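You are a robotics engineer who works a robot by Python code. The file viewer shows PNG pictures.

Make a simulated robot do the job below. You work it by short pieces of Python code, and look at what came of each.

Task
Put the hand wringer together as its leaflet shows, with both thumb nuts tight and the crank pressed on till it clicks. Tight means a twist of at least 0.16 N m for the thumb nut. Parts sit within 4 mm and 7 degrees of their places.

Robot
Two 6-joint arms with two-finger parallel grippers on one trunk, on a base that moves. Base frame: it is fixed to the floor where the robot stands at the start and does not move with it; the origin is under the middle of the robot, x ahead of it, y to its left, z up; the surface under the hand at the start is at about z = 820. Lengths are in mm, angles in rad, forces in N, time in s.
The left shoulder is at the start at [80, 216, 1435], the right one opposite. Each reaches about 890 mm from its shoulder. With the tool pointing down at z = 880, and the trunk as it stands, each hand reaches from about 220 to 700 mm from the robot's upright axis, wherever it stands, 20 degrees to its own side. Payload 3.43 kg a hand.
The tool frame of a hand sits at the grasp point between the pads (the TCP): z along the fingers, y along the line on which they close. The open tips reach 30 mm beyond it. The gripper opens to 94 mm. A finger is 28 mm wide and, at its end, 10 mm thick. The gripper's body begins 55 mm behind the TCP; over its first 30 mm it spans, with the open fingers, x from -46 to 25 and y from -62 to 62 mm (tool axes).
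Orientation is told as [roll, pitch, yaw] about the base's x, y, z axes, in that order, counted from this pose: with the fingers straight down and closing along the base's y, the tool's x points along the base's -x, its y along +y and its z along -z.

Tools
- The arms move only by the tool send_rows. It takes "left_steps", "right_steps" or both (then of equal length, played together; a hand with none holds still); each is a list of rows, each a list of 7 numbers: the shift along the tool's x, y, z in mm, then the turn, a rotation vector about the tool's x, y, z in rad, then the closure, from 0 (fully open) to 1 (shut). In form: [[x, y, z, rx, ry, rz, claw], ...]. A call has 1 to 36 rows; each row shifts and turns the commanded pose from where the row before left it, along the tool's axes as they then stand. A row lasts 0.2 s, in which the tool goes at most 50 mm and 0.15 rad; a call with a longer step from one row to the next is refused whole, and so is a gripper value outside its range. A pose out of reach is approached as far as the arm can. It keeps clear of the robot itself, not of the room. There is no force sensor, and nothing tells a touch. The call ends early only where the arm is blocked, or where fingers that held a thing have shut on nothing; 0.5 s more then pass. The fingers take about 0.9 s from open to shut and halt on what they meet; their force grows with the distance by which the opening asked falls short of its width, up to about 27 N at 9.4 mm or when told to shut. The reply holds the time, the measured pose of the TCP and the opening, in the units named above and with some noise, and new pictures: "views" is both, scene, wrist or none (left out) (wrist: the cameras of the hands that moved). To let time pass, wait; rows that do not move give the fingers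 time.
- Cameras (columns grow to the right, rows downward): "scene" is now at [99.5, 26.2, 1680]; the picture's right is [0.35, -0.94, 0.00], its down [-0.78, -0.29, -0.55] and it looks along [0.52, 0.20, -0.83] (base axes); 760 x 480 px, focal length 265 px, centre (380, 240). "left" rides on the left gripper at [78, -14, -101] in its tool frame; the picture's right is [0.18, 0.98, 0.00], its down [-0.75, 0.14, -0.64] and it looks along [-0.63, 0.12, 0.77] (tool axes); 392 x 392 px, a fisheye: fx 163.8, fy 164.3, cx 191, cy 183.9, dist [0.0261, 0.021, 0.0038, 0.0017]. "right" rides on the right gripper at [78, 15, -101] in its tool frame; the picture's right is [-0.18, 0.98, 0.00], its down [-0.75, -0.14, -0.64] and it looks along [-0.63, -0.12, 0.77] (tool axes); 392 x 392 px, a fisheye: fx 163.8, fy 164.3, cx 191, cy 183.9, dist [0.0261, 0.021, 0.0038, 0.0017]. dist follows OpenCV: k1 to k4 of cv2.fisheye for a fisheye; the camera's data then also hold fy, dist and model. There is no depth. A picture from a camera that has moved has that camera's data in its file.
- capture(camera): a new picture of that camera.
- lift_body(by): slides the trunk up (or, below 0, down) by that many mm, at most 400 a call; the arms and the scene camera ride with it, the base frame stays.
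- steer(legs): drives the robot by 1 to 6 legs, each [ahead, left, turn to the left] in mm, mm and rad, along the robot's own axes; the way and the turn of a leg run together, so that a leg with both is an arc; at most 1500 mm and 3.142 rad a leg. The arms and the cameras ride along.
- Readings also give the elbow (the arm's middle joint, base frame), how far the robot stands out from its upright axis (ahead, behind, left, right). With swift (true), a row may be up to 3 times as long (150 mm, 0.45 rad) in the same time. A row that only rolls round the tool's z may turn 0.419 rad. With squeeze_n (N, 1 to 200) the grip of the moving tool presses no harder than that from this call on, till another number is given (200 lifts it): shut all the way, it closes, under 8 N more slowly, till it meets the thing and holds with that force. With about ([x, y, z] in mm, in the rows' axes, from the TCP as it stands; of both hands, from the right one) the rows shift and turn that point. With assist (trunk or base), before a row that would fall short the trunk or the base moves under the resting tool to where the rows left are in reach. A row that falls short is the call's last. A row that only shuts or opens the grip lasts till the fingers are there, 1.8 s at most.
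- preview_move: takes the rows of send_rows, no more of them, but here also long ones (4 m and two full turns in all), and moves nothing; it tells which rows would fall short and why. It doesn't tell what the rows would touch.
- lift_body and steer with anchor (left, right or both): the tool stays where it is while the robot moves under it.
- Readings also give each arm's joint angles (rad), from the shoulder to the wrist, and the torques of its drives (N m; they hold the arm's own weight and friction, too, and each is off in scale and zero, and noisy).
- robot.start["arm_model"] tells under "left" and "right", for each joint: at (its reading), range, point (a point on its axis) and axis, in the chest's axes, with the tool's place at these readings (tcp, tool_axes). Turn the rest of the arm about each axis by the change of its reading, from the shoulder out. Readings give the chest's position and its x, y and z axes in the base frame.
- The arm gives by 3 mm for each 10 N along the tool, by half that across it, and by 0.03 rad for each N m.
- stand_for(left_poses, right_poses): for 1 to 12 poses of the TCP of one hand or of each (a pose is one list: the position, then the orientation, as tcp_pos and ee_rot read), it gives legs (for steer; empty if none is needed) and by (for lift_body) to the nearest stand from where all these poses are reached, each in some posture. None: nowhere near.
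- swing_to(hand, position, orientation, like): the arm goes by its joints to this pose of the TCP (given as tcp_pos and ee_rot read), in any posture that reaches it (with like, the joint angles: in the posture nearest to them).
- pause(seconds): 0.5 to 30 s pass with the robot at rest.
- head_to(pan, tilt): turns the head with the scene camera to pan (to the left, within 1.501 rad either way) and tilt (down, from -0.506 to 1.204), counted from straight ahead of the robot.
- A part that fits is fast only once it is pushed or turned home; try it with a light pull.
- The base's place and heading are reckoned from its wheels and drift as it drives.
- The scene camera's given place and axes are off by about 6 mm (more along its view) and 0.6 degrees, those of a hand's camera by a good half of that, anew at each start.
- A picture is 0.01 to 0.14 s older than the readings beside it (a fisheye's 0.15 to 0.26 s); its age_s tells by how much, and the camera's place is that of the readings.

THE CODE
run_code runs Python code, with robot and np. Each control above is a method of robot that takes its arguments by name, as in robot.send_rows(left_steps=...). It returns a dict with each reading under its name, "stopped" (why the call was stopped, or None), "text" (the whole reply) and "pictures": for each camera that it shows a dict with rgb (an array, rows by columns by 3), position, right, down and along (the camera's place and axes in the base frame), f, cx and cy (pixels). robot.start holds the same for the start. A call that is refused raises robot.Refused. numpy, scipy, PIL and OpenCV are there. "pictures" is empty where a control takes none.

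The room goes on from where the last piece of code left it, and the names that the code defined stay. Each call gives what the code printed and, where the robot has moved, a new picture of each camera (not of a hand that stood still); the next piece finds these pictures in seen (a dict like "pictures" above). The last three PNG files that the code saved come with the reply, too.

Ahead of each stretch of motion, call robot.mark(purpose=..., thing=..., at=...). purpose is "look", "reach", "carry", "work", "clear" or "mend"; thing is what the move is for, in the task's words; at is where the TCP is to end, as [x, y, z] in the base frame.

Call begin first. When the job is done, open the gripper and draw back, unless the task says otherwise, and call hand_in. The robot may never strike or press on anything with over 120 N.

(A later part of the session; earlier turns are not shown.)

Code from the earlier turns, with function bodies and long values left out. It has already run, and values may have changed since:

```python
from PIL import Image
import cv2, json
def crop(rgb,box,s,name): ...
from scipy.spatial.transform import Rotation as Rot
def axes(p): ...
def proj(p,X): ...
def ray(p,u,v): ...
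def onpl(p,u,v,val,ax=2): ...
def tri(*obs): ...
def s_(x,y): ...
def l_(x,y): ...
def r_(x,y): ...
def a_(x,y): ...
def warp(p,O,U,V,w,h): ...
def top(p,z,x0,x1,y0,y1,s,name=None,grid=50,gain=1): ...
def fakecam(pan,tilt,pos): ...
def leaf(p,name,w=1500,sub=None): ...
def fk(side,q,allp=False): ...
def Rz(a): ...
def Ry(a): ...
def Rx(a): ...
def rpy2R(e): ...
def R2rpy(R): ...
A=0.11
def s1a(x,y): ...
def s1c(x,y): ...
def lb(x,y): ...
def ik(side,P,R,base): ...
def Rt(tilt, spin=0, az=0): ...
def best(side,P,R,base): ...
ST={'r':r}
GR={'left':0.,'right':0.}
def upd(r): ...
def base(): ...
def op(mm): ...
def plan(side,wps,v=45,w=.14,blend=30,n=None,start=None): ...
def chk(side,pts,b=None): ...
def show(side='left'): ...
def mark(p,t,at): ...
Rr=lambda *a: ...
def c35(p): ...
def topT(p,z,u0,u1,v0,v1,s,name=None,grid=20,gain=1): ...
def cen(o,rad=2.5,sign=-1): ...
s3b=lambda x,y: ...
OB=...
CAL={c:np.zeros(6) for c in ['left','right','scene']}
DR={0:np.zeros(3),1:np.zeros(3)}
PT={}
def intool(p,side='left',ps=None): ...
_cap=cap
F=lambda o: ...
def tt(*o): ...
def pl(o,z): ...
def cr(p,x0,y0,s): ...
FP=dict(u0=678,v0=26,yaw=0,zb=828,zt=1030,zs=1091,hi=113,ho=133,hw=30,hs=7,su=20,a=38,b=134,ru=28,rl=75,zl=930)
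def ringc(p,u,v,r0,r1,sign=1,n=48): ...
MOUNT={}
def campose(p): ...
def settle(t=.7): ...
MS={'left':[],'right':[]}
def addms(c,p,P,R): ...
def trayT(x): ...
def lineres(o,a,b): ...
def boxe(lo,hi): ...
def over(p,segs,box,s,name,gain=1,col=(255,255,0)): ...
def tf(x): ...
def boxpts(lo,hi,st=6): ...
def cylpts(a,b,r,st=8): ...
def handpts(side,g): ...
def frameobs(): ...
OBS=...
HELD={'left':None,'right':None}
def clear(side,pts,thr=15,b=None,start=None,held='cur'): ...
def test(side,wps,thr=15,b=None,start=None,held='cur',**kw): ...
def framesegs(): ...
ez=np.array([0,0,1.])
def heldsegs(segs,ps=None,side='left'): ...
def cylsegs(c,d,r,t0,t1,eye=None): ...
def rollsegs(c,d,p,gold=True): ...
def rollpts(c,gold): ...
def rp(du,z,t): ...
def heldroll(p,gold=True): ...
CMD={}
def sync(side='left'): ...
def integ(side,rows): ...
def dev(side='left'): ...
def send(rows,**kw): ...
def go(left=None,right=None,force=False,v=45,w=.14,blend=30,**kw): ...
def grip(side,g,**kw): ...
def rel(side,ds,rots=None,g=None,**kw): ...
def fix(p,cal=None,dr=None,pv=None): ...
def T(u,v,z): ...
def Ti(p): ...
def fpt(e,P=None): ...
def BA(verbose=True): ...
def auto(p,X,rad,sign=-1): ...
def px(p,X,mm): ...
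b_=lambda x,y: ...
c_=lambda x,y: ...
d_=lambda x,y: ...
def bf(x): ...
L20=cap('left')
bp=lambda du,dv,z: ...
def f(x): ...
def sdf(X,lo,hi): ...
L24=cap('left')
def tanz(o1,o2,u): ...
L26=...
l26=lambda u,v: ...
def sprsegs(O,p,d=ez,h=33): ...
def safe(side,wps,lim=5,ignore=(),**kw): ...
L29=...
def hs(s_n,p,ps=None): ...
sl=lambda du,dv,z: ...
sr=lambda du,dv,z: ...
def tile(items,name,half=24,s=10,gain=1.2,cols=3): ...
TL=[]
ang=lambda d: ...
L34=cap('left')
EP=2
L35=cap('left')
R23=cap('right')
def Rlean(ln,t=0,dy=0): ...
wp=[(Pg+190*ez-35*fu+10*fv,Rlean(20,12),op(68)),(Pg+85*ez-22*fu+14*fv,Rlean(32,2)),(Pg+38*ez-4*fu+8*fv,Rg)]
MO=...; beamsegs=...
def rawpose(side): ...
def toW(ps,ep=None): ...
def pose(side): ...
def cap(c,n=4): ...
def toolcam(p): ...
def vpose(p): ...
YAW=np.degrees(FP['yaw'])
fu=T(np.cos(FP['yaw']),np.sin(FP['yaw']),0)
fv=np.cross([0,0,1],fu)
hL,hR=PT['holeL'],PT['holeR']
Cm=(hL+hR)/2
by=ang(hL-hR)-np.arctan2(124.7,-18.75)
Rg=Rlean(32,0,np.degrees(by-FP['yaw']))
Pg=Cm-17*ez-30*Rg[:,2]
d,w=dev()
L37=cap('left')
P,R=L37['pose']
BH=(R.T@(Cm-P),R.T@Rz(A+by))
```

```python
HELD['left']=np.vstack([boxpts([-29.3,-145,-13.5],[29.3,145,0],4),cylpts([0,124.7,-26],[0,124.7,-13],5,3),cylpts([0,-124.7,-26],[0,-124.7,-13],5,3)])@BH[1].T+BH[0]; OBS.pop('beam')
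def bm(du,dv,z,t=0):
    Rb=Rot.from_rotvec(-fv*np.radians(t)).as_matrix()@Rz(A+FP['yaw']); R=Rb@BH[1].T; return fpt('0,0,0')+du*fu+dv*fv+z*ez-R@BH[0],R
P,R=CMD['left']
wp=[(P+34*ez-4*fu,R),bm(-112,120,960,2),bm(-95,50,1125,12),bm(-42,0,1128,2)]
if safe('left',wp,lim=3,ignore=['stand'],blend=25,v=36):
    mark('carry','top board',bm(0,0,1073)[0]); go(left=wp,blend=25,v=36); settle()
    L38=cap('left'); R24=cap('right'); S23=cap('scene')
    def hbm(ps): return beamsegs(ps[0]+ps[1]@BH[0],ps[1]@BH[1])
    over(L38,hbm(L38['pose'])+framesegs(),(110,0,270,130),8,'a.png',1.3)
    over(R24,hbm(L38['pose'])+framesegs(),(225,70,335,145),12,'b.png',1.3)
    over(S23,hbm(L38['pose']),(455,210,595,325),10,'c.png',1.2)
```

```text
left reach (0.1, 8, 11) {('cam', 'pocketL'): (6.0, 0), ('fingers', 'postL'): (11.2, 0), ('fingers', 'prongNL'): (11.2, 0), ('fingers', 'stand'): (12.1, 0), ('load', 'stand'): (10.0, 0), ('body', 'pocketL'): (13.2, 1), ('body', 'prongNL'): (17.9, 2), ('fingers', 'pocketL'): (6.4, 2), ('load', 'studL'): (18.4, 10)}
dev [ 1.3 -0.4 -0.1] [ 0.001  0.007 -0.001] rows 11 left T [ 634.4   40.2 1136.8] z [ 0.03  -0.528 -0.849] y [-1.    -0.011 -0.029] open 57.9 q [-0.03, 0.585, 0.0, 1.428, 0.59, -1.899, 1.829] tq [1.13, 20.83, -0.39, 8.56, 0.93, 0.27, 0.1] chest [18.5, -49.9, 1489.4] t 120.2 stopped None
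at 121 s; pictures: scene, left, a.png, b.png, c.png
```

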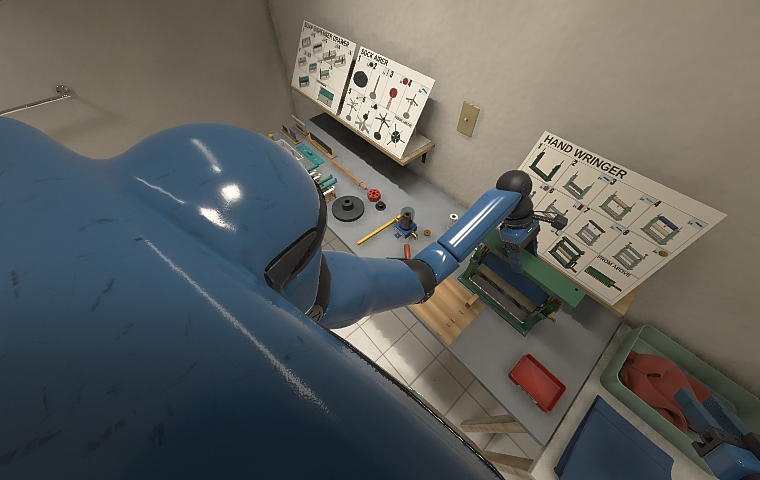

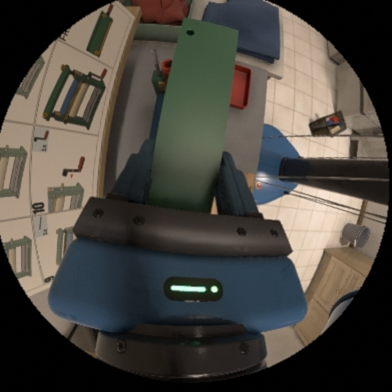

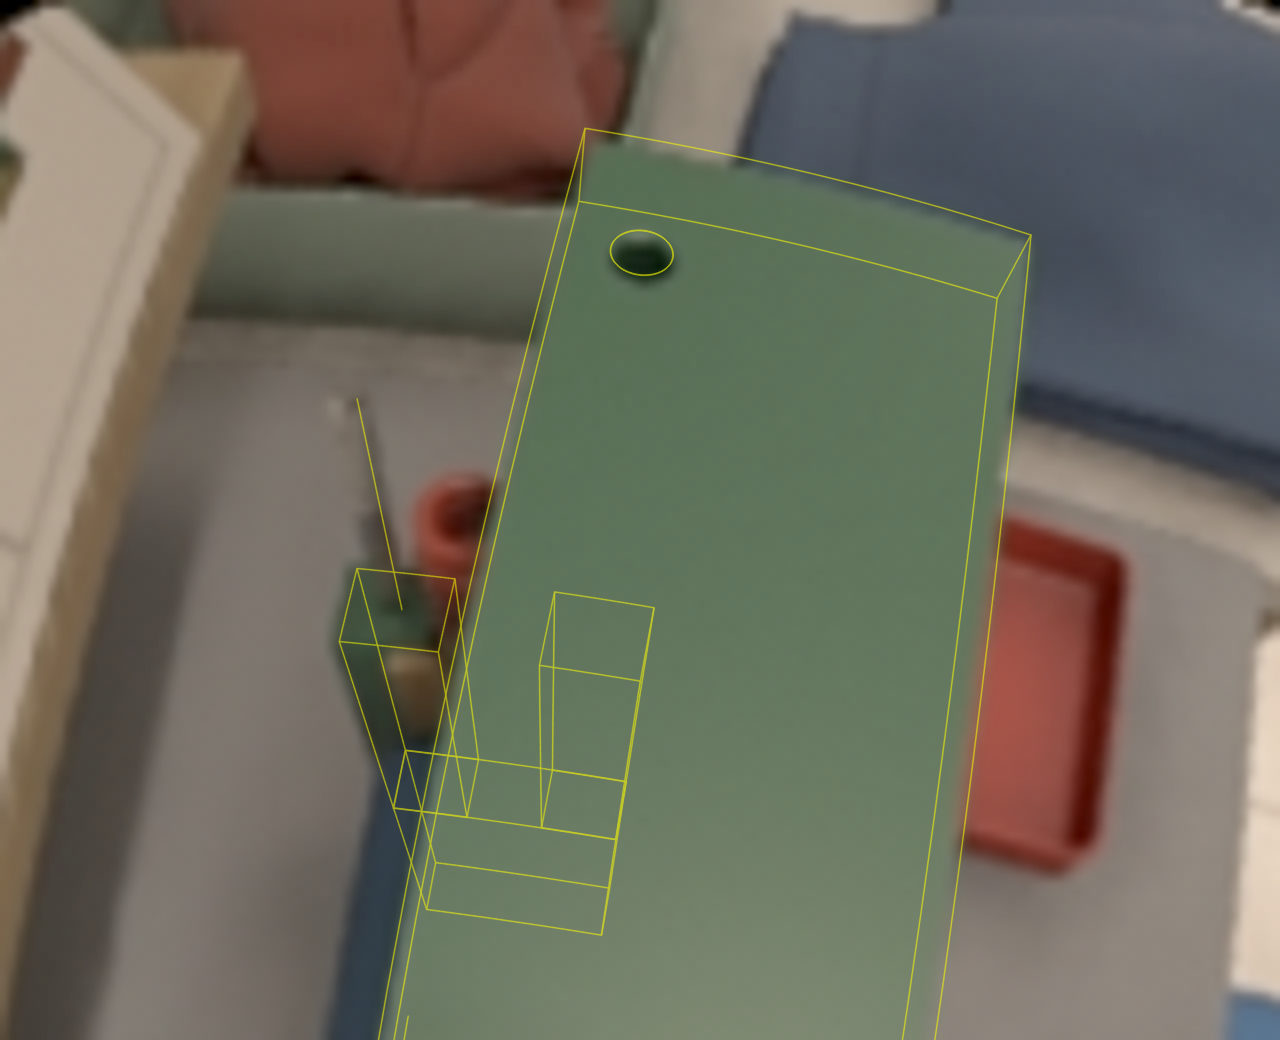

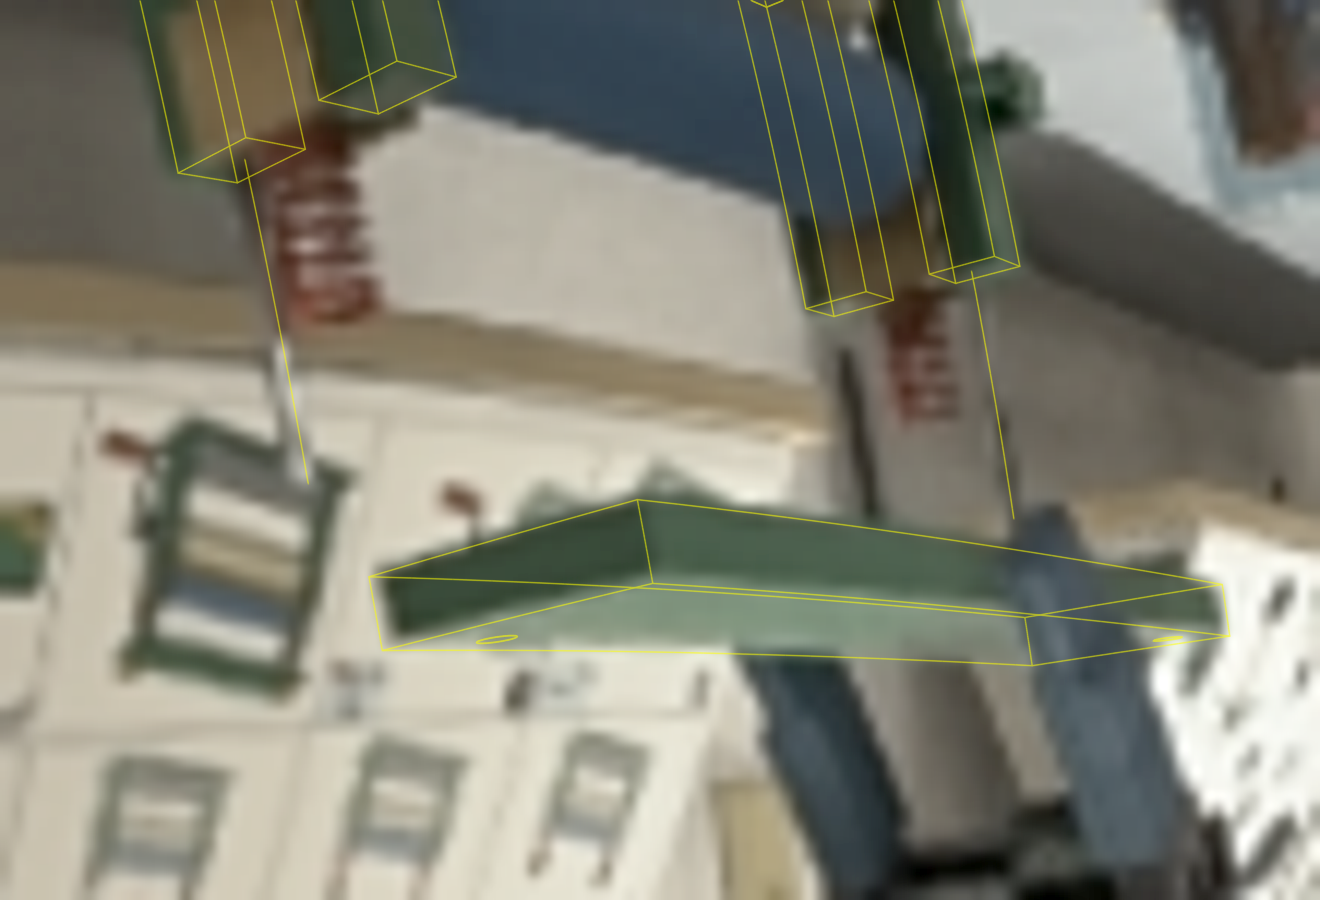

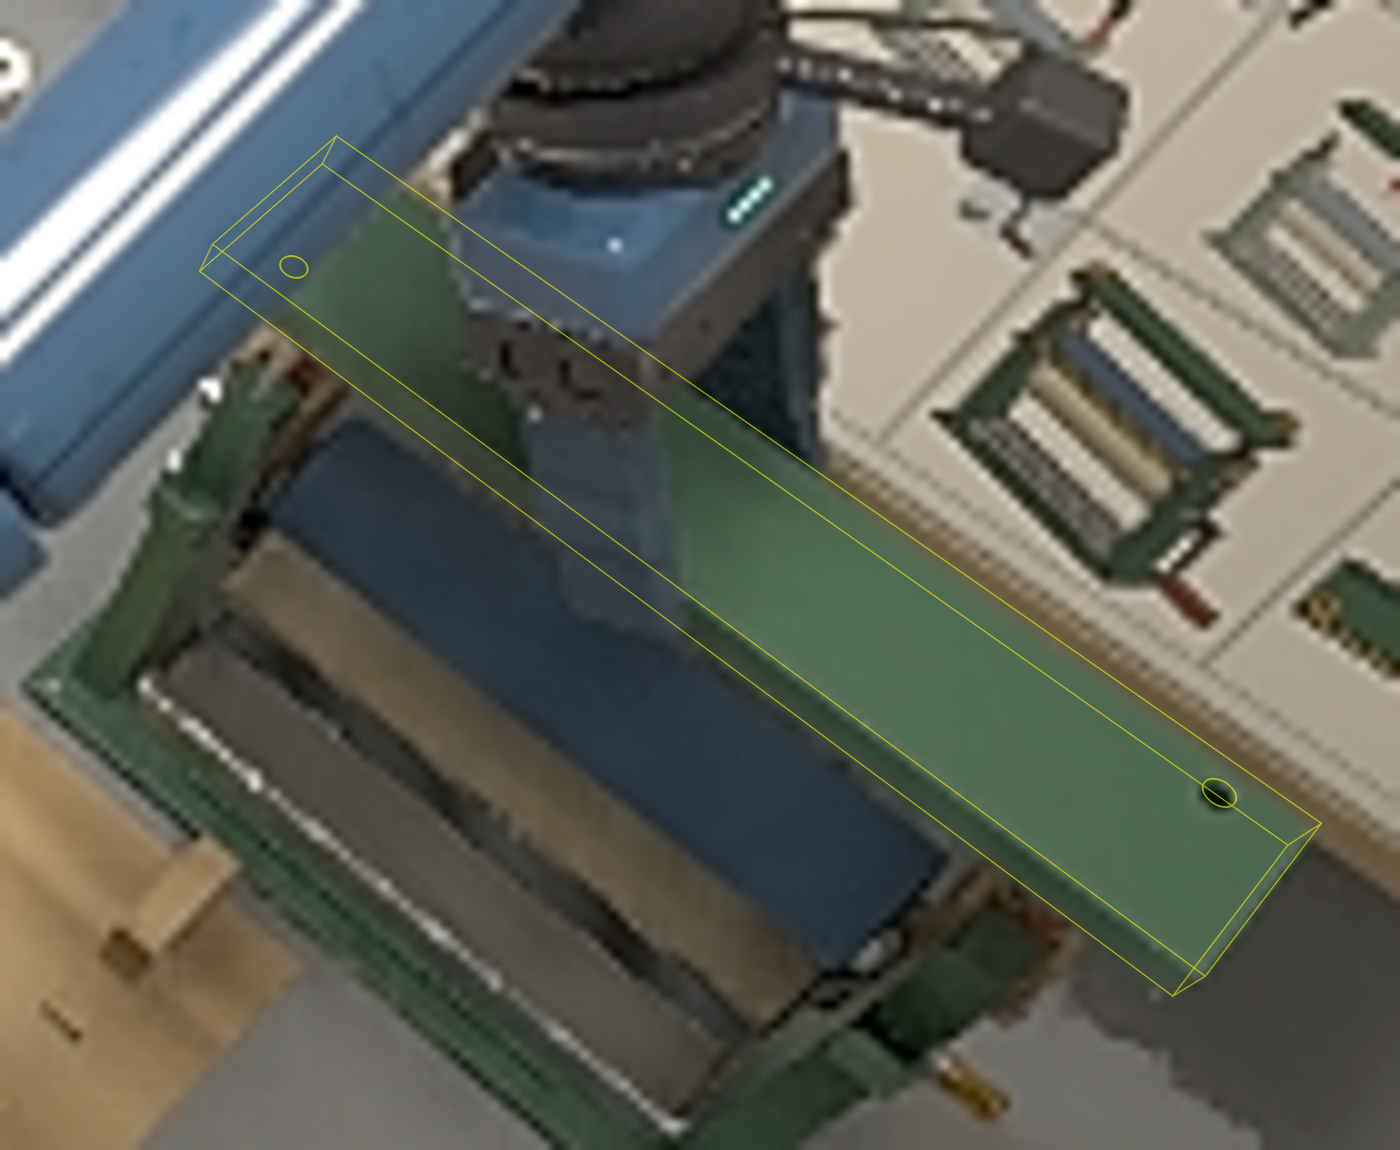

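```python
g=cr(L38,110,0,8); r24=cr(R24,225,70,12); s23=cr(S23,455,210,10)
tile([(L38,fpt('su,-hm,1062'),[]),(L38,L38['pose'][0]+L38['pose'][1]@(BH[0]+BH[1]@[18.7,-124.7,0]),[])],'a.png',20,16,1.3,cols=2)
im=np.array(Image.open('a.png')).astype(float); Image.fromarray(np.clip((im-70)*2.6,0,255).astype(np.uint8)).save('a.png')
print(Ti(L38['pose'][0]),Ti(CMD['left'][0]),Ti(pose('left')[0]))
# edge fit of the board's long edges in the tool frame
def edgepts(p,q,a,b,n=25,w=3,ch=None):
    g_=p['rgb'].astype(np.float32); out=[]
    for t in np.linspace(0,1,n):
        X=a+(b-a)*t; u=proj(q,X); d=proj(q,X+(b-a)*.01)-u; d/=np.linalg.norm(d); nn=np.array([-d[1],d[0]]); ss=np.arange(-w,w+.01,.1)
        pr=np.mean([cv2.remap(g_,(u[0]+k*d[0]+ss*nn[0]).astype(np.float32)[None],(u[1]+k*d[1]+ss*nn[1]).astype(np.float32)[None],cv2.INTER_CUBIC)[0] for k in (-1.5,-.5,.5,1.5)],0)
        gr=np.abs(np.gradient(pr@[.3,.59,.11])); gr=np.convolve(gr,np.ones(7)/7,'same'); k=np.argmax(gr); out.append((*(u+ss[k]*nn),gr[k]*10))
    return np.array(out)
q=toolcam(L38); qb=dict(q); qb['position']=BH[1].T@(q['position']-BH[0])
for k in ('right','down','along'): qb[k]=BH[1].T@q[k]
for p in (L37,L38):
  for sx in (29,-29):
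    e_=edgepts(p,qb,np.array([sx,-138,0.]),np.array([sx,-25,0.]),12); print(sx,[ (round(float(onpl(qb,u,v,0)[0]),1)) if s_>6 else None for u,v,s_ in e_])
```

```text
[ 635.568   40.348 1136.891] [ 633.089   40.599 1136.858] [ 635.191   40.98  1136.2  ]
29 [28.0, 28.0, None, None, 28.4, 28.5, 28.5, 28.6, 28.7, 28.7, 28.8, 28.8]
-29 [-29.1, -29.0, -28.9, -28.8, -28.9, -28.7, -28.7, -31.2, -31.1, -28.5, -28.4, -28.5]
29 [28.3, 30.3, None, 28.8, 28.4, 31.4, 28.6, 28.8, 28.8, 28.8, 28.8, 28.9]
-29 [-29.3, -29.2, -29.2, -28.8, -28.9, -29.3, None, None, -28.9, None, None, None]
at 121 s; pictures: a.png
```

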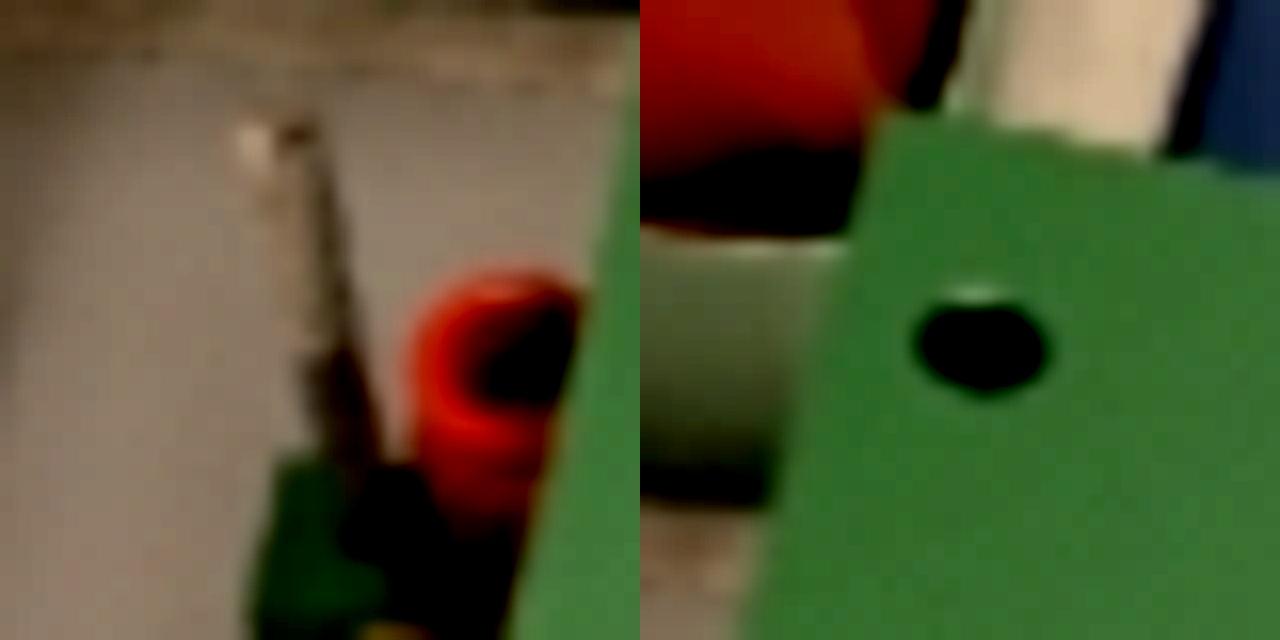

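```python
o_tip,o_base,o_hole=TL[0](283,143),TL[0](372,542),TL[1](982,340)
P,R=L38['pose']
st=onpl(*F(o_tip),FP['zs']); sb=onpl(*F(o_base),FP['zt']); print('stud',Ti(st),Ti(sb),'model',Ti(fpt('su,-hm,zs')))
for dz in (0,-1,-1.5):
    h=onpl(qb,*o_hole[1:],dz); print('hole in board frame',h, Ti(P+R@(BH[0]+BH[1]@h)))
print(Ti(Rot.from_matrix(R@BH[1]@Rz(A+FP['yaw']).T).as_rotvec()))
print('scene hole',Ti(onpl(*F(cen(s23(1216,796),2.5)),1127.5)), 'R corner',Ti(onpl(*F(r24(637,503)),1113.5)))
```

```text
stud [ 696.444  -97.246 1090.637] [ 697.437  -99.551 1022.484] model [ 695.721  -99.079 1090.637]
hole in board frame [  18.417 -123.834    0.   ] [ 655.545  -98.949 1128.567]
hole in board frame [  18.47  -124.767   -1.   ] [ 655.635  -99.881 1127.569]
hole in board frame [  18.496 -125.234   -1.5  ] [ 655.68  -100.347 1127.07 ]
[ 0.    -0.029 -0.001]
scene hole [ 654.962  -99.944 1127.5  ] R corner [ 610.937 -116.784 1113.5  ]
at 121 s; pictures: none, as the robot has not moved
```

```python
def about(ps,c,rv,d):
    Q=Rot.from_rotvec(rv).as_matrix(); return Q@(ps[0]-c)+c+d,Q@ps[1]
Pc,Rc=CMD['left']; hc=Pc+Rc@(BH[0]+BH[1]@[18.5,-124.7,-1])
g1=about(CMD['left'],hc,.029*fv+.004*ez+.008*fu,T(41.3,1.0,0)); 
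go(left=[(g1[0]-6*ez,g1[1]),(g1[0]-19*ez,g1[1])],v=15,blend=6); settle()
L39=cap('left'); R25=cap('right'); S24=cap('scene'); print(Ti(L39['pose'][0]-CMD['left'][0]))
P,R=L39['pose']; print('holes',Ti(P+R@(BH[0]+BH[1]@[18.5,-124.7,-1])),Ti(P+R@(BH[0]+BH[1]@[-18.4,124.7,-1])),'studs',Ti(fpt('su,-hm,zs')),Ti(fpt('-su,hm,zs')))
over(R25,hbm(L39['pose'])+framesegs(),(225,70,335,145),12,'b.png',1.3)
over(S24,hbm(L39['pose']),(455,210,595,325),10,'c.png',1.2)
```

```text
dev [ 2.  -0.1  0.2] [-0.002 -0.001  0.001] rows 5 left T [ 676.1   41.4 1119.7] z [ 0.015 -0.523 -0.852] y [-1.    -0.016 -0.008] open 57.9 q [-0.026, 0.707, 0.0, 1.157, 0.565, -1.791, 1.758] tq [0.19, 21.7, -0.93, 8.56, 0.92, 0.08, 0.17] chest [18.4, -49.7, 1489.4] t 122.3 stopped None
[ 1.801  0.111 -0.008]
holes [ 696.482  -98.456 1108.974] [ 656.142  150.407 1110.167] studs [ 695.721  -99.079 1090.637] [ 655.526  149.89  1090.637]
at 123 s; pictures: scene, left, b.png, c.png
```

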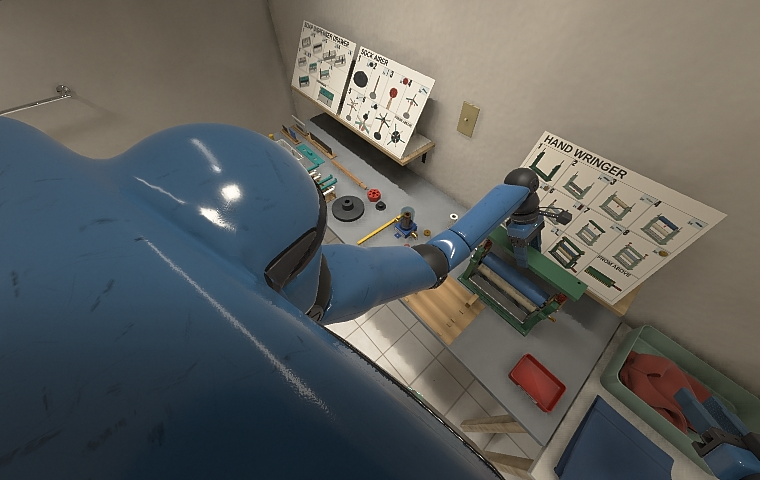

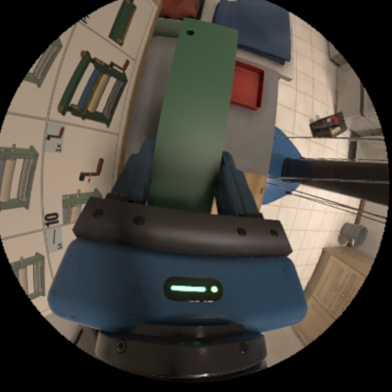

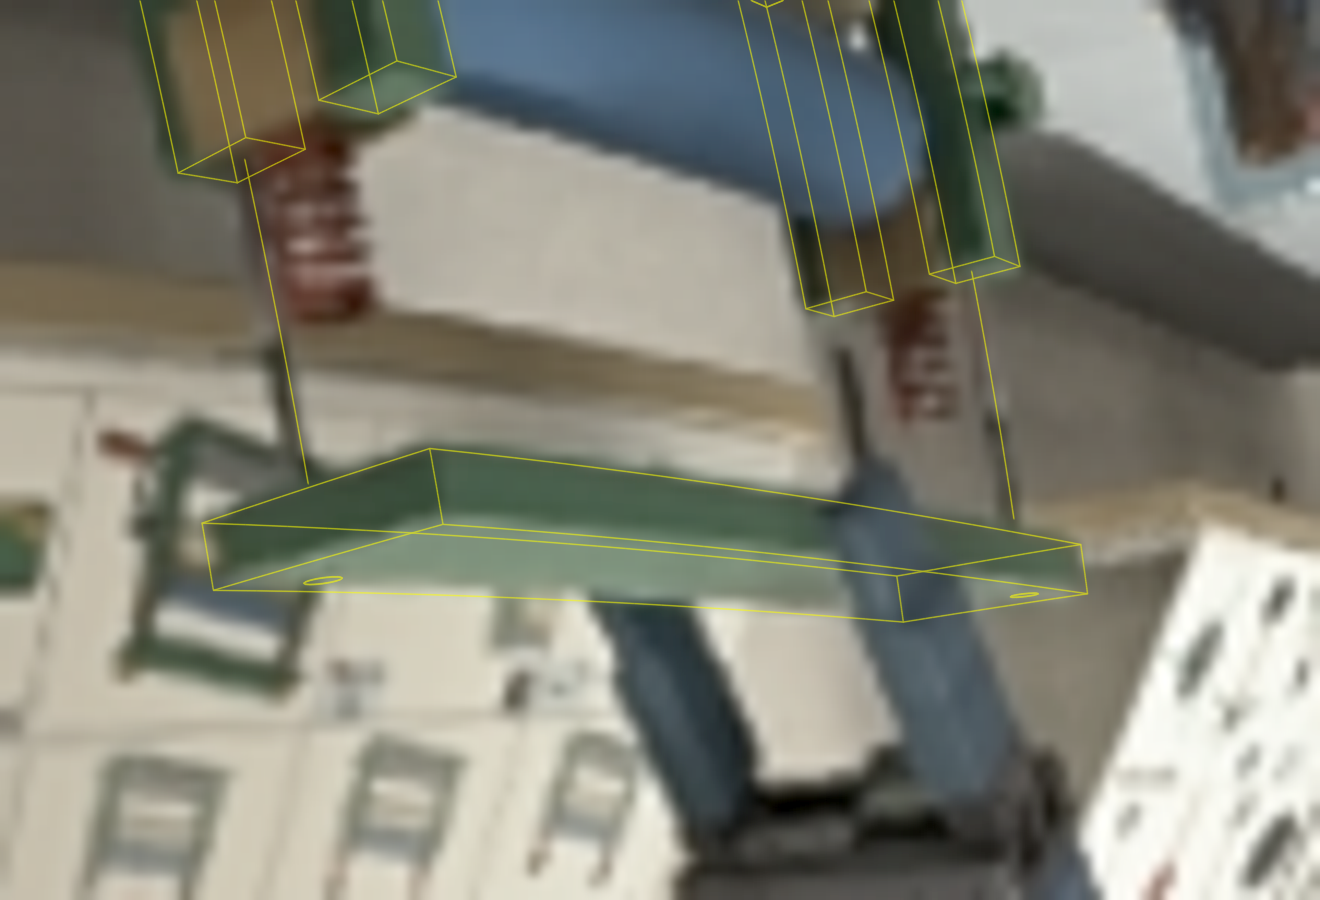

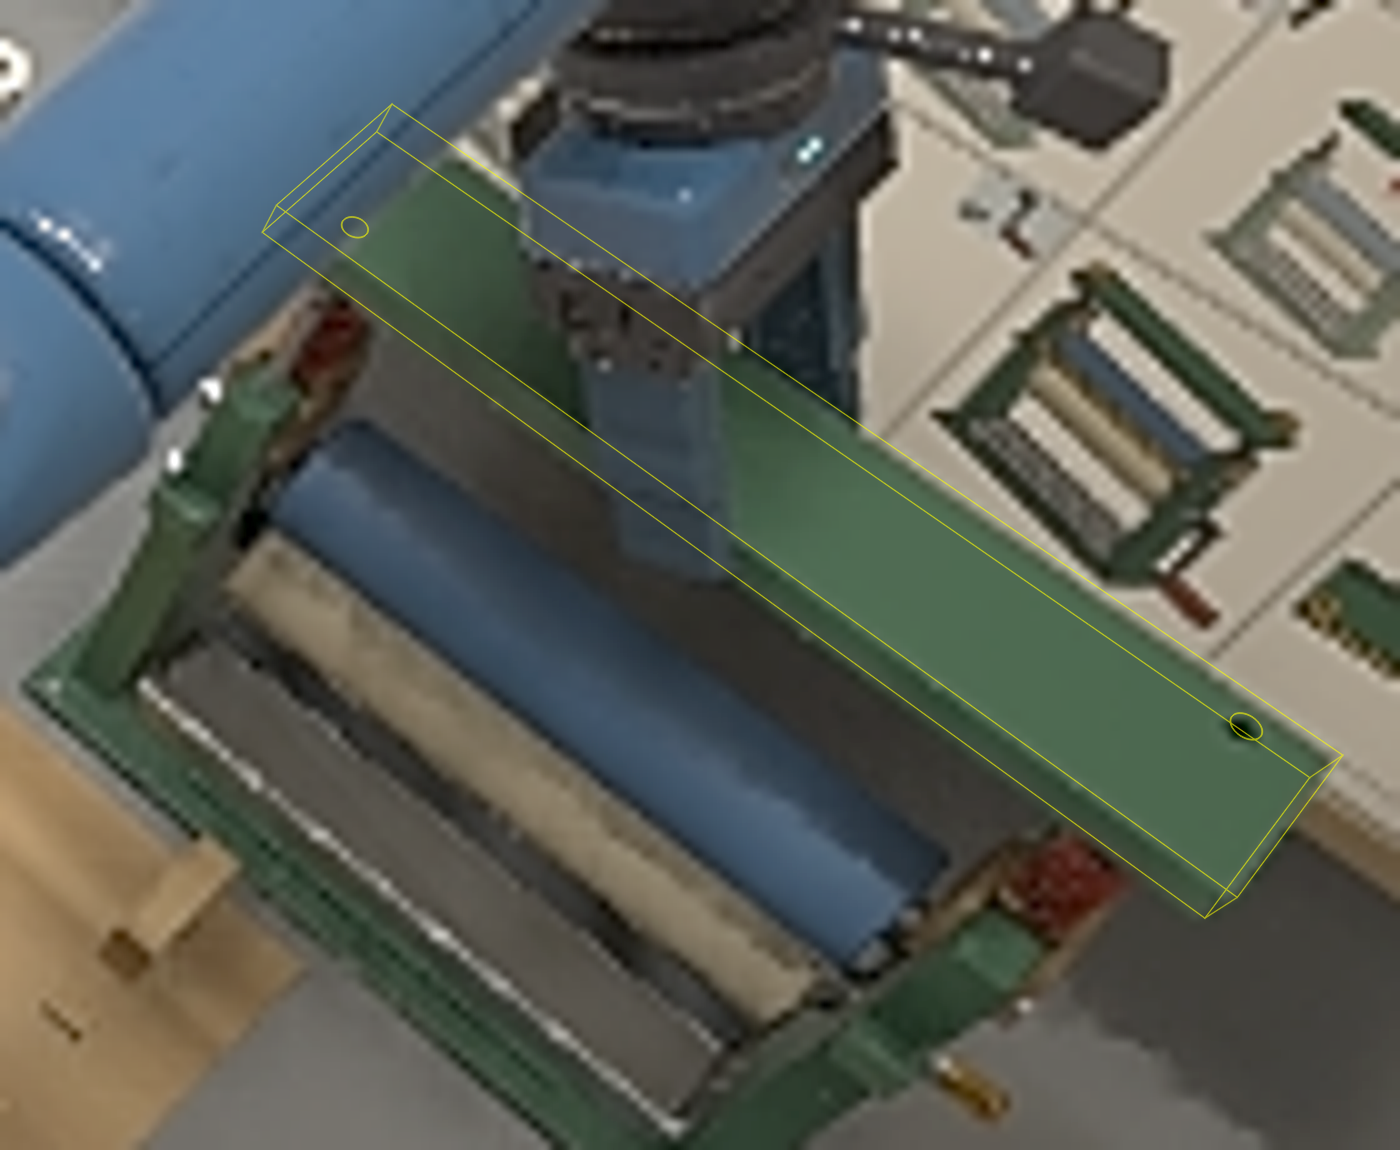

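```python
rel('left',[.3*fu-3*ez,-2.5*ez,-2.5*ez,-2.5*ez]); settle(.5); show(); print(dev())
L40=cap('left'); R26=cap('right')
over(R26,hbm(L40['pose']),(225,70,335,145),12,'b.png',1.3); over(L40,hbm(L40['pose']),(150,0,260,70),8,'a.png',1.3)
```

```text
dev [ 0.7  1.1 -0.1] [-0.002 -0.001  0.003] rows 4 left T [ 675.1   42.6 1108.9] z [ 0.016 -0.523 -0.852] y [-1.    -0.018 -0.008] open 57.9 q [-0.028, 0.698, 0.0, 1.136, 0.562, -1.766, 1.744] tq [-0.05, 21.98, -0.49, 8.16, 1.04, 0.11, 0.08] chest [17.4, -50.5, 1489.7] t 124.7 stopped None
left T [ 675.1   42.5 1108.9] z [ 0.016 -0.523 -0.852] y [-1.    -0.018 -0.008] open 57.9 q [-0.028, 0.698, 0.0, 1.136, 0.562, -1.766, 1.744] tq [0.39, 21.94, -0.56, 8.54, 1.08, 0.01, 0.07] chest [17.5, -50.5, 1489.7] t 125.2 stopped None
(array([ 0.666,  1.025, -0.132]), array([-0.002, -0.001,  0.003]))
at 125 s; pictures: scene, left, b.png, a.png
```

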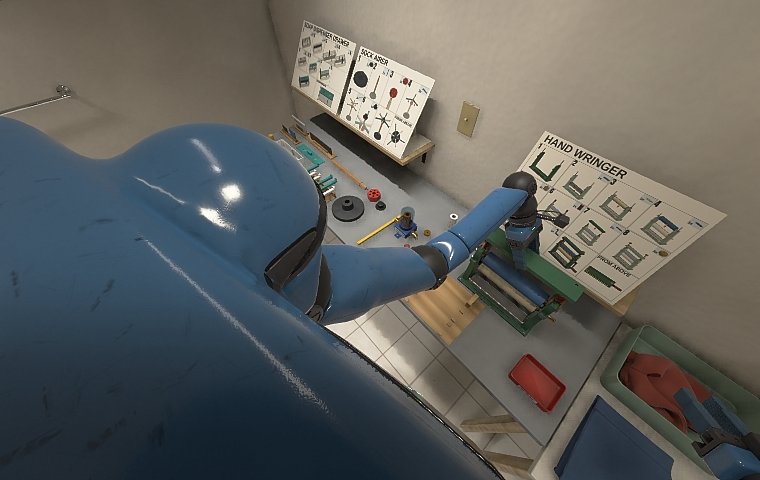

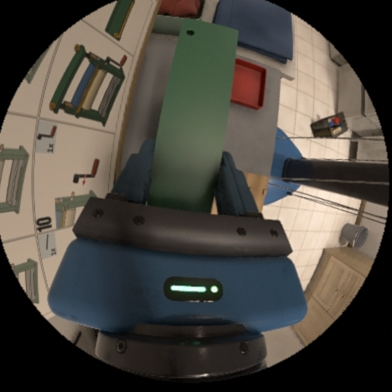

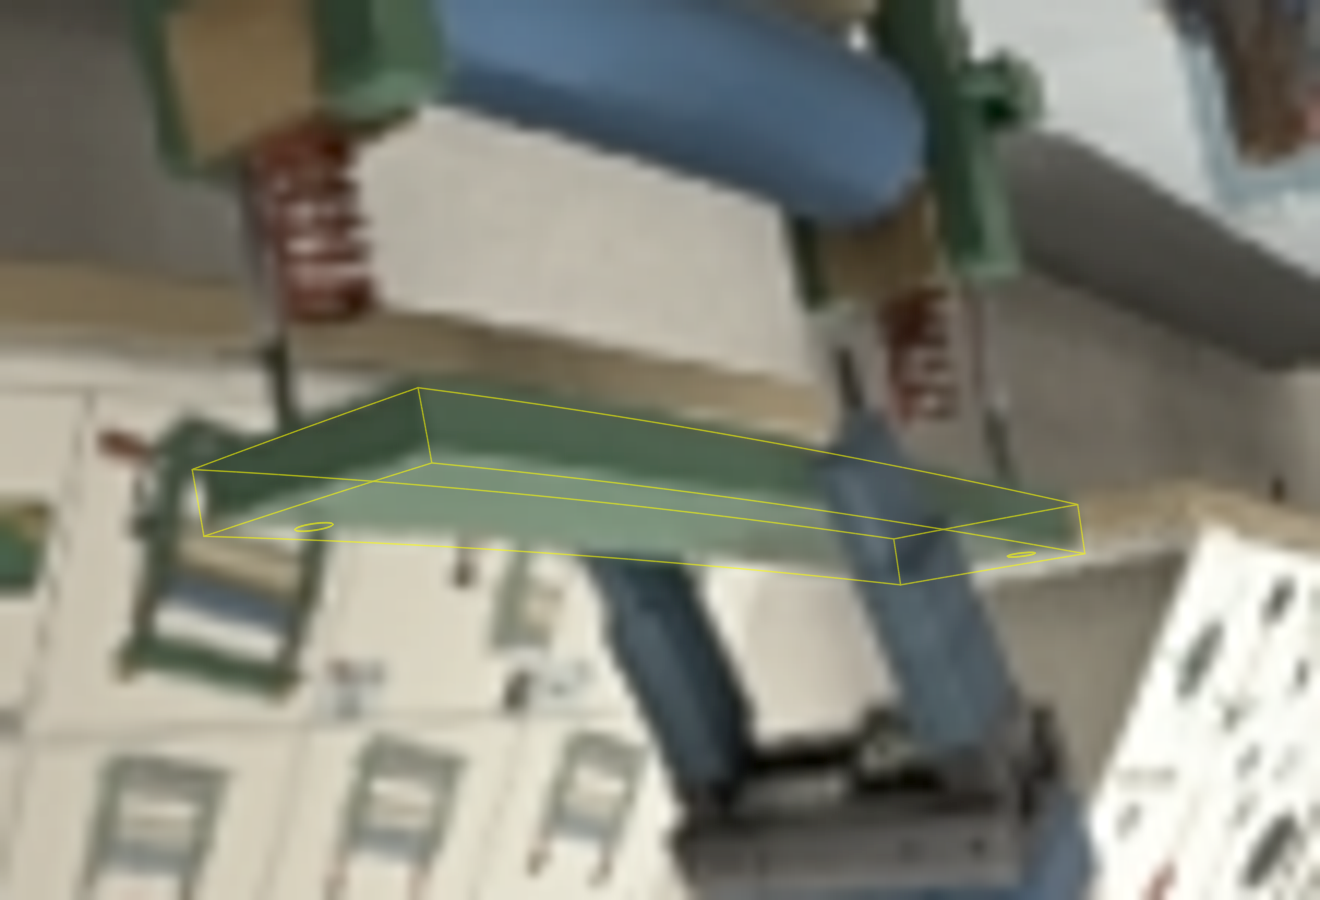

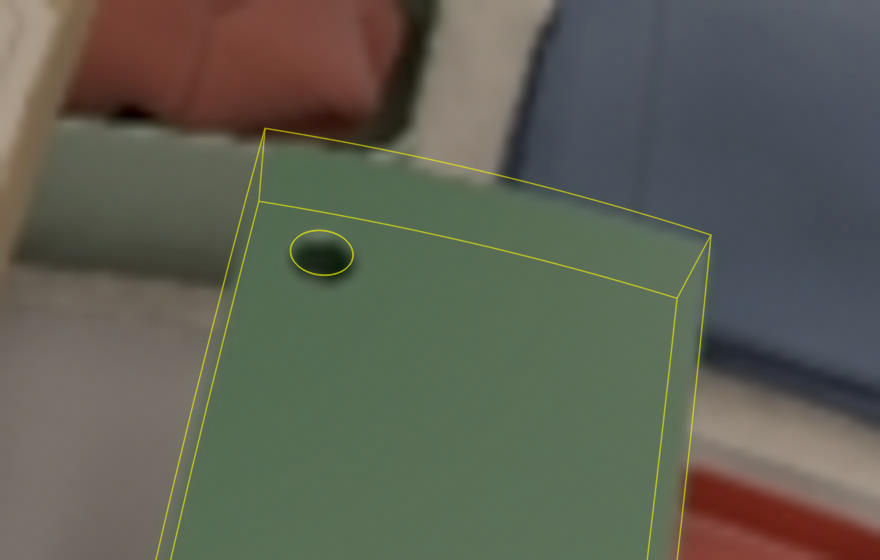

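```python
Pc,Rc=CMD['left']; g1=about(CMD['left'],Pc+Rc@BH[0],-.006*fu,-26.5*ez)
go(left=[g1],v=6); settle(.5); show(); print(dev())
L41=cap('left'); R27=cap('right')
over(R27,[],(225,60,335,135),12,'b.png',1.3); over(L41,hbm(L41['pose']),(150,0,260,70),8,'a.png',1.3)
```

```text
dev [0.6 0.4 2.8] [-0.001 -0.003  0.004] rows 6 left T [ 675.    41.9 1085.2] z [ 0.019 -0.528 -0.849] y [-1.   -0.02 -0.01] open 57.9 q [-0.024, 0.691, 0.0, 1.072, 0.56, -1.703, 1.705] tq [0.9, 19.36, -0.75, 6.67, 0.35, -0.05, -0.07] chest [17.7, -49.9, 1489.4] t 126.7 stopped None
left T [ 675.    42.  1085.2] z [ 0.017 -0.528 -0.849] y [-1.    -0.019 -0.008] open 57.9 q [-0.024, 0.691, 0.0, 1.072, 0.56, -1.705, 1.705] tq [0.94, 18.64, -0.92, 6.36, 0.26, 0.06, -0.03] chest [17.9, -49.8, 1489.3] t 127.2 stopped None
(array([0.612, 0.474, 2.761]), array([-0.001, -0.001,  0.003]))
at 127 s; pictures: scene, left, b.png, a.png
```

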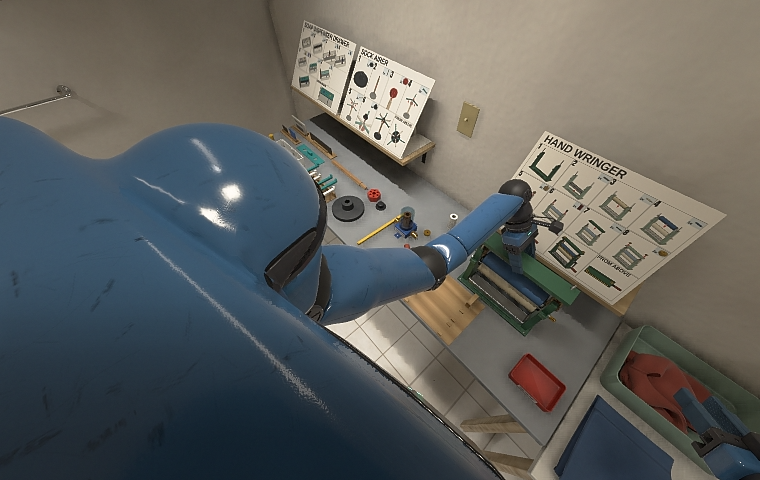

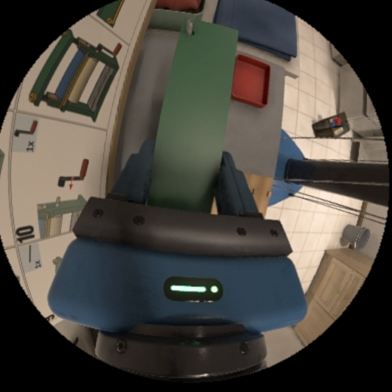

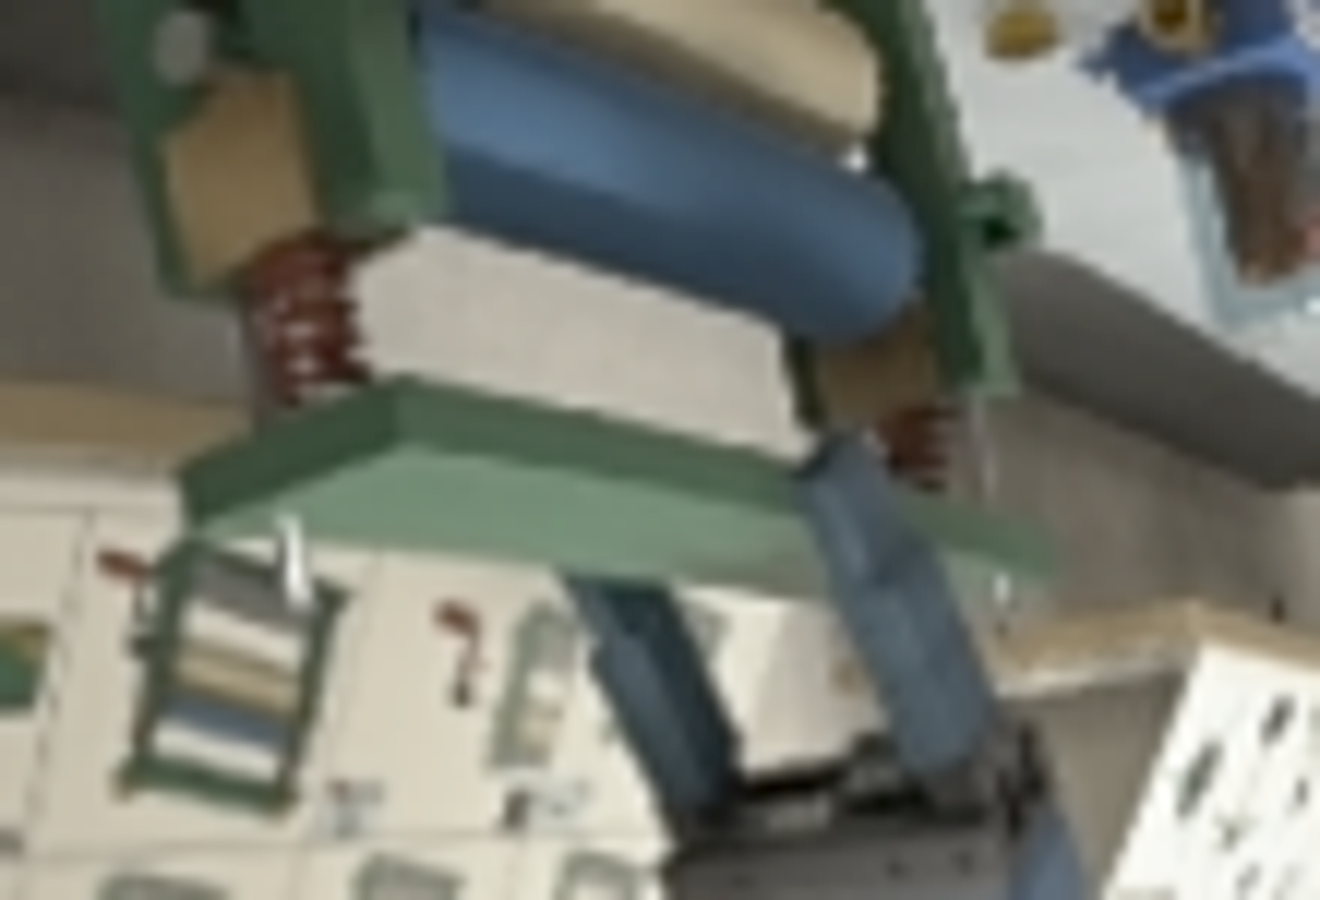

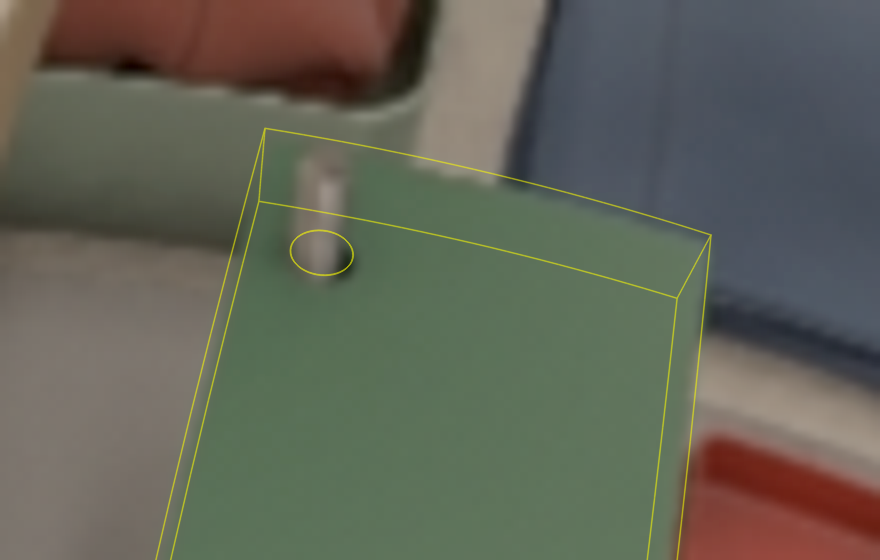

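```python
HELD['left']=None; OBS['beam']=([645,-120,1061],[706,171,1075.5]); OBS['axleL']=([668,150,928],[682,171,990]); OBS['axleR']=([669,-140,928],[684,-100,990])
def lift(by):
    z0=ST['r']['chest position'][2]; r=upd(robot.lift_body(by=by))
    for s in CMD: CMD[s]=(CMD[s][0]+by*ez,CMD[s][1])
    print('lift',r['stopped'],r['chest position'],r['trunk travel left (down, up)'],dev()); return r
CMD['left']=(CMD['left'][0]+T(1,.4,0),CMD['left'][1])
P,R=CMD['left']; N1=PT['nut1']; Rn=Rt(0,0,0); Pg=N1+(30-11.5)*ez
wp=[(P+40*ez+12*fv,R),(T(610,130,1140),Rt(18,50,-20),op(56)),(T(595,262,1075),Rt(6,10,0),op(44)),(T(625,258,1030),Rn)]
GR['left']=op(68); ok=safe('left',wp,lim=3.5,blend=25); GR['left']=1
b=base(); test('left',[(Pg+40*ez,Rn,op(44)),(Pg,)],start=(wp[-1][0]-90*ez,Rn),b=(*b[:3],b[3]-90),thr=20)
if ok:
    mark('clear','top board',P+40*ez); grip('left',op(68)); mark('reach','thumb nut',Pg); go(left=wp,blend=25); lift(-90); go(left=[(Pg+30*ez,Rn)],v=35); settle()
    L42=cap('left'); R28=cap('right'); S25=cap('scene')
    def nutsegs(C,p): e=fix(p)['position']; return cylsegs(C,ez,15.2,-10,0,e)+cylsegs(C,ez,3,0,0)
    tile([(L42,N1,nutsegs(N1,L42)),(L29,PT['nut2'],nutsegs(PT['nut2'],L29)),(L24,PT['nut2'],nutsegs(PT['nut2'],L24)),(L42,PT['nut2'],nutsegs(PT['nut2'],L42))],'a.png',30,10,1.3,cols=2)
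    over(R28,[],(215,0,355,160),8,'b.png',1.2)
```

```text
left reach (0.059, 7, 16) {('fingers', 'beam'): (2.6, 1), ('fingers', 'studL'): (16.2, 11)}
reach (0.277, 0, 4) clear {('body', 'axleL'): (13.7, 3), ('fingers', 'nut1'): (6.3, 3), ('fingers', 'table'): (2.4, 3)}
at 127 s; pictures: none, as the robot has not moved
```

```python
show()
print(list(OBS.keys()))
```

```text
left T [ 675.    42.  1085.2] z [ 0.017 -0.528 -0.849] y [-1.    -0.019 -0.008] open 57.9 q [-0.024, 0.691, 0.0, 1.072, 0.56, -1.705, 1.705] tq [0.94, 18.64, -0.92, 6.36, 0.26, 0.06, -0.03] chest [17.9, -49.8, 1489.3] t 127.2 stopped None
['postL', 'prongNL', 'prongFL', 'pocketL', 'studL', 'postR', 'prongNR', 'prongFR', 'pocketR', 'studR', 'table', 'fbase', 'wall', 'shelf', 'filter', 'filtb', 'cart', 'nut1', 'nut2', 'crank', 'side', 'tub', 'scrap', 'shelf2', 'tray', 'cream', 'blue', 'blockL', 'blockR', 'pegL', 'pegR', 'stand', 'beam', 'axleL', 'axleR']
at 127 s; pictures: none, as the robot has not moved
```

```python
P,R=CMD['left']; g0=GR['left']; GR['left']=op(74)
wp=[(P+40*ez+12*fv,R,op(74)),(T(610,130,1140),Rt(18,50,-20),op(60)),(T(595,262,1075),Rt(6,10,0),op(46)),(T(625,258,1030),Rn,op(46))]
ok=safe('left',wp,3.5,blend=25); GR['left']=g0
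print(ok)
if ok:
    mark('clear','top board',P+40*ez+12*fv)
    grip('left',op(74))
    mark('reach','thumb nut',Pg)
    go(wp,blend=25)
    lift(-90)
    if safe('left',[(Pg+30*ez,Rn)],5):
        go([(Pg+30*ez,Rn)]); settle(.5); L40=cap('left'); S20=cap('scene')
```

```text
left reach (0.059, 7, 16) {('fingers', 'beam'): (5.5, 1), ('fingers', 'studL'): (16.1, 11)}
True
dev [ 0.   0.3 -0.4] [-0.     0.002  0.003] rows 1 left T [ 675.5   42.2 1082. ] z [ 0.014 -0.527 -0.85 ] y [-1.    -0.019 -0.005] open 73.8 q [-0.026, 0.689, 0.0, 1.068, 0.56, -1.7, 1.703] tq [0.3, 20.4, -1.13, 8.01, 0.82, 0.12, -0.01] chest [19.8, -50.4, 1490.7] t 128.1 stopped None
dev [ 0.2 -1.   0.2] [-0.002  0.004  0.002] rows 16 left T [ 625.2  257.  1030.2] z [-0.004 -0.002 -1.   ] y [-0.002  1.    -0.002] open 45.8 q [0.175, 0.55, 0.0, 1.25, 0.002, -1.801, -0.175] tq [0.79, 18.13, -0.89, 7.98, 0.19, -0.18, 0.04] chest [19.6, -50.8, 1490.8] t 131.7 stopped None
lift None [19.6, -49.9, 1399.8] [-731.0, 109.0] (array([-0.157, -0.828,  0.8  ]), array([-0.003,  0.001,  0.001]))
left reach (0.276, 0, 3) {('body', 'axleL'): (13.7, 2), ('body', 'blockL'): (19.7, 2)}
dev [-0.3 -1.3 -0.3] [-0.002  0.002  0.001] rows 3 left T [664.6 245.4 884.1] z [-0.002 -0.002 -1.   ] y [-0.001  1.    -0.002] open 45.8 q [0.143, 0.698, 0.0, 0.813, 0.002, -1.515, -0.141] tq [-0.07, 20.85, -0.73, 8.23, 0.19, -0.11, 0.12] chest [20.1, -50.0, 1400.0] t 134.3 stopped None
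at 135 s; pictures: scene, right, left
```

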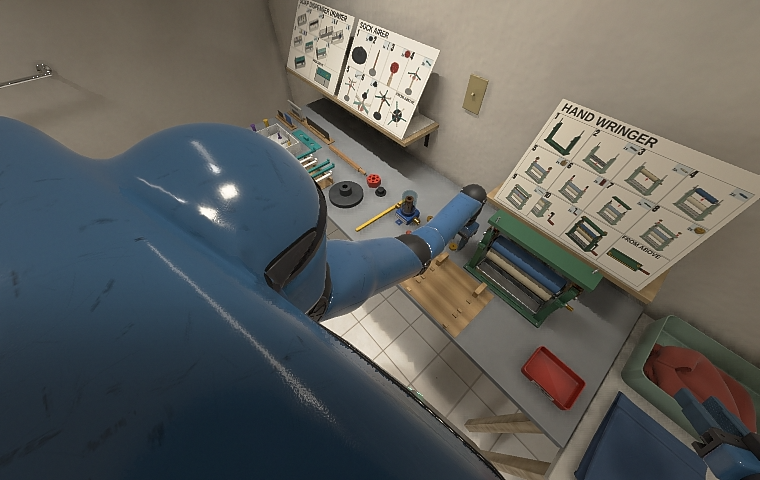

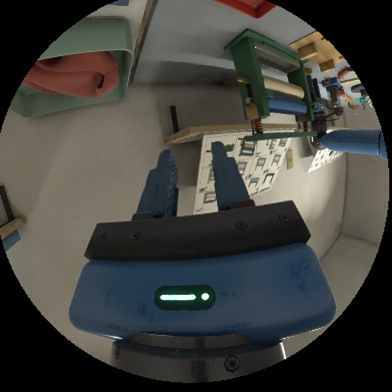

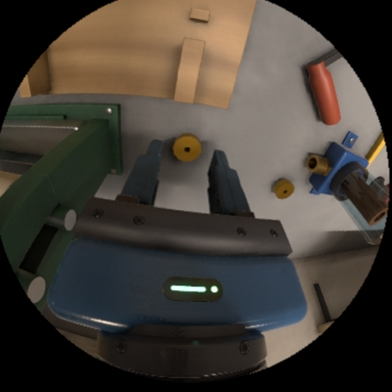

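```python
def nutsegs(X,d=ez,r=15.25,h=7,eye=None): return cylsegs(X,d,r,0,-h,eye)+cylsegs(X,d,3,0,0)[:1]
print(Ti(N1),Ti(Pg))
tile([(L40,N1,[]),(L40,N1,nutsegs(N1)),(L40,PT['nut2'],[])],'a.png',24,9,1.3)
o=auto(L40,N1,4,-1); print(o[1:],pl(o,836))
u,v=proj(fix(L40),N1); oc,ax=ringc(L40,u,v,10,17,-1); print(oc[1:],ax,pl(oc,836))
print([k for k in OB] if isinstance(OB,dict) else len(OB))
```

```text
[664.921 246.686 835.929] [664.921 246.686 854.429]
(186.78992391319244, 149.11620066539425) [665.7 246.3 836. ]
(186.78024291992188, 148.5054473876953) (24.944120407104492, 28.459537506103516) [665.  246.2 836. ]
['nut1', 'nut2', 'holeL', 'holeR', 'cart', 'scrF', 'scrN', 'spr1', 'peg1', 'core', 'shelf']
at 135 s; pictures: a.png
```

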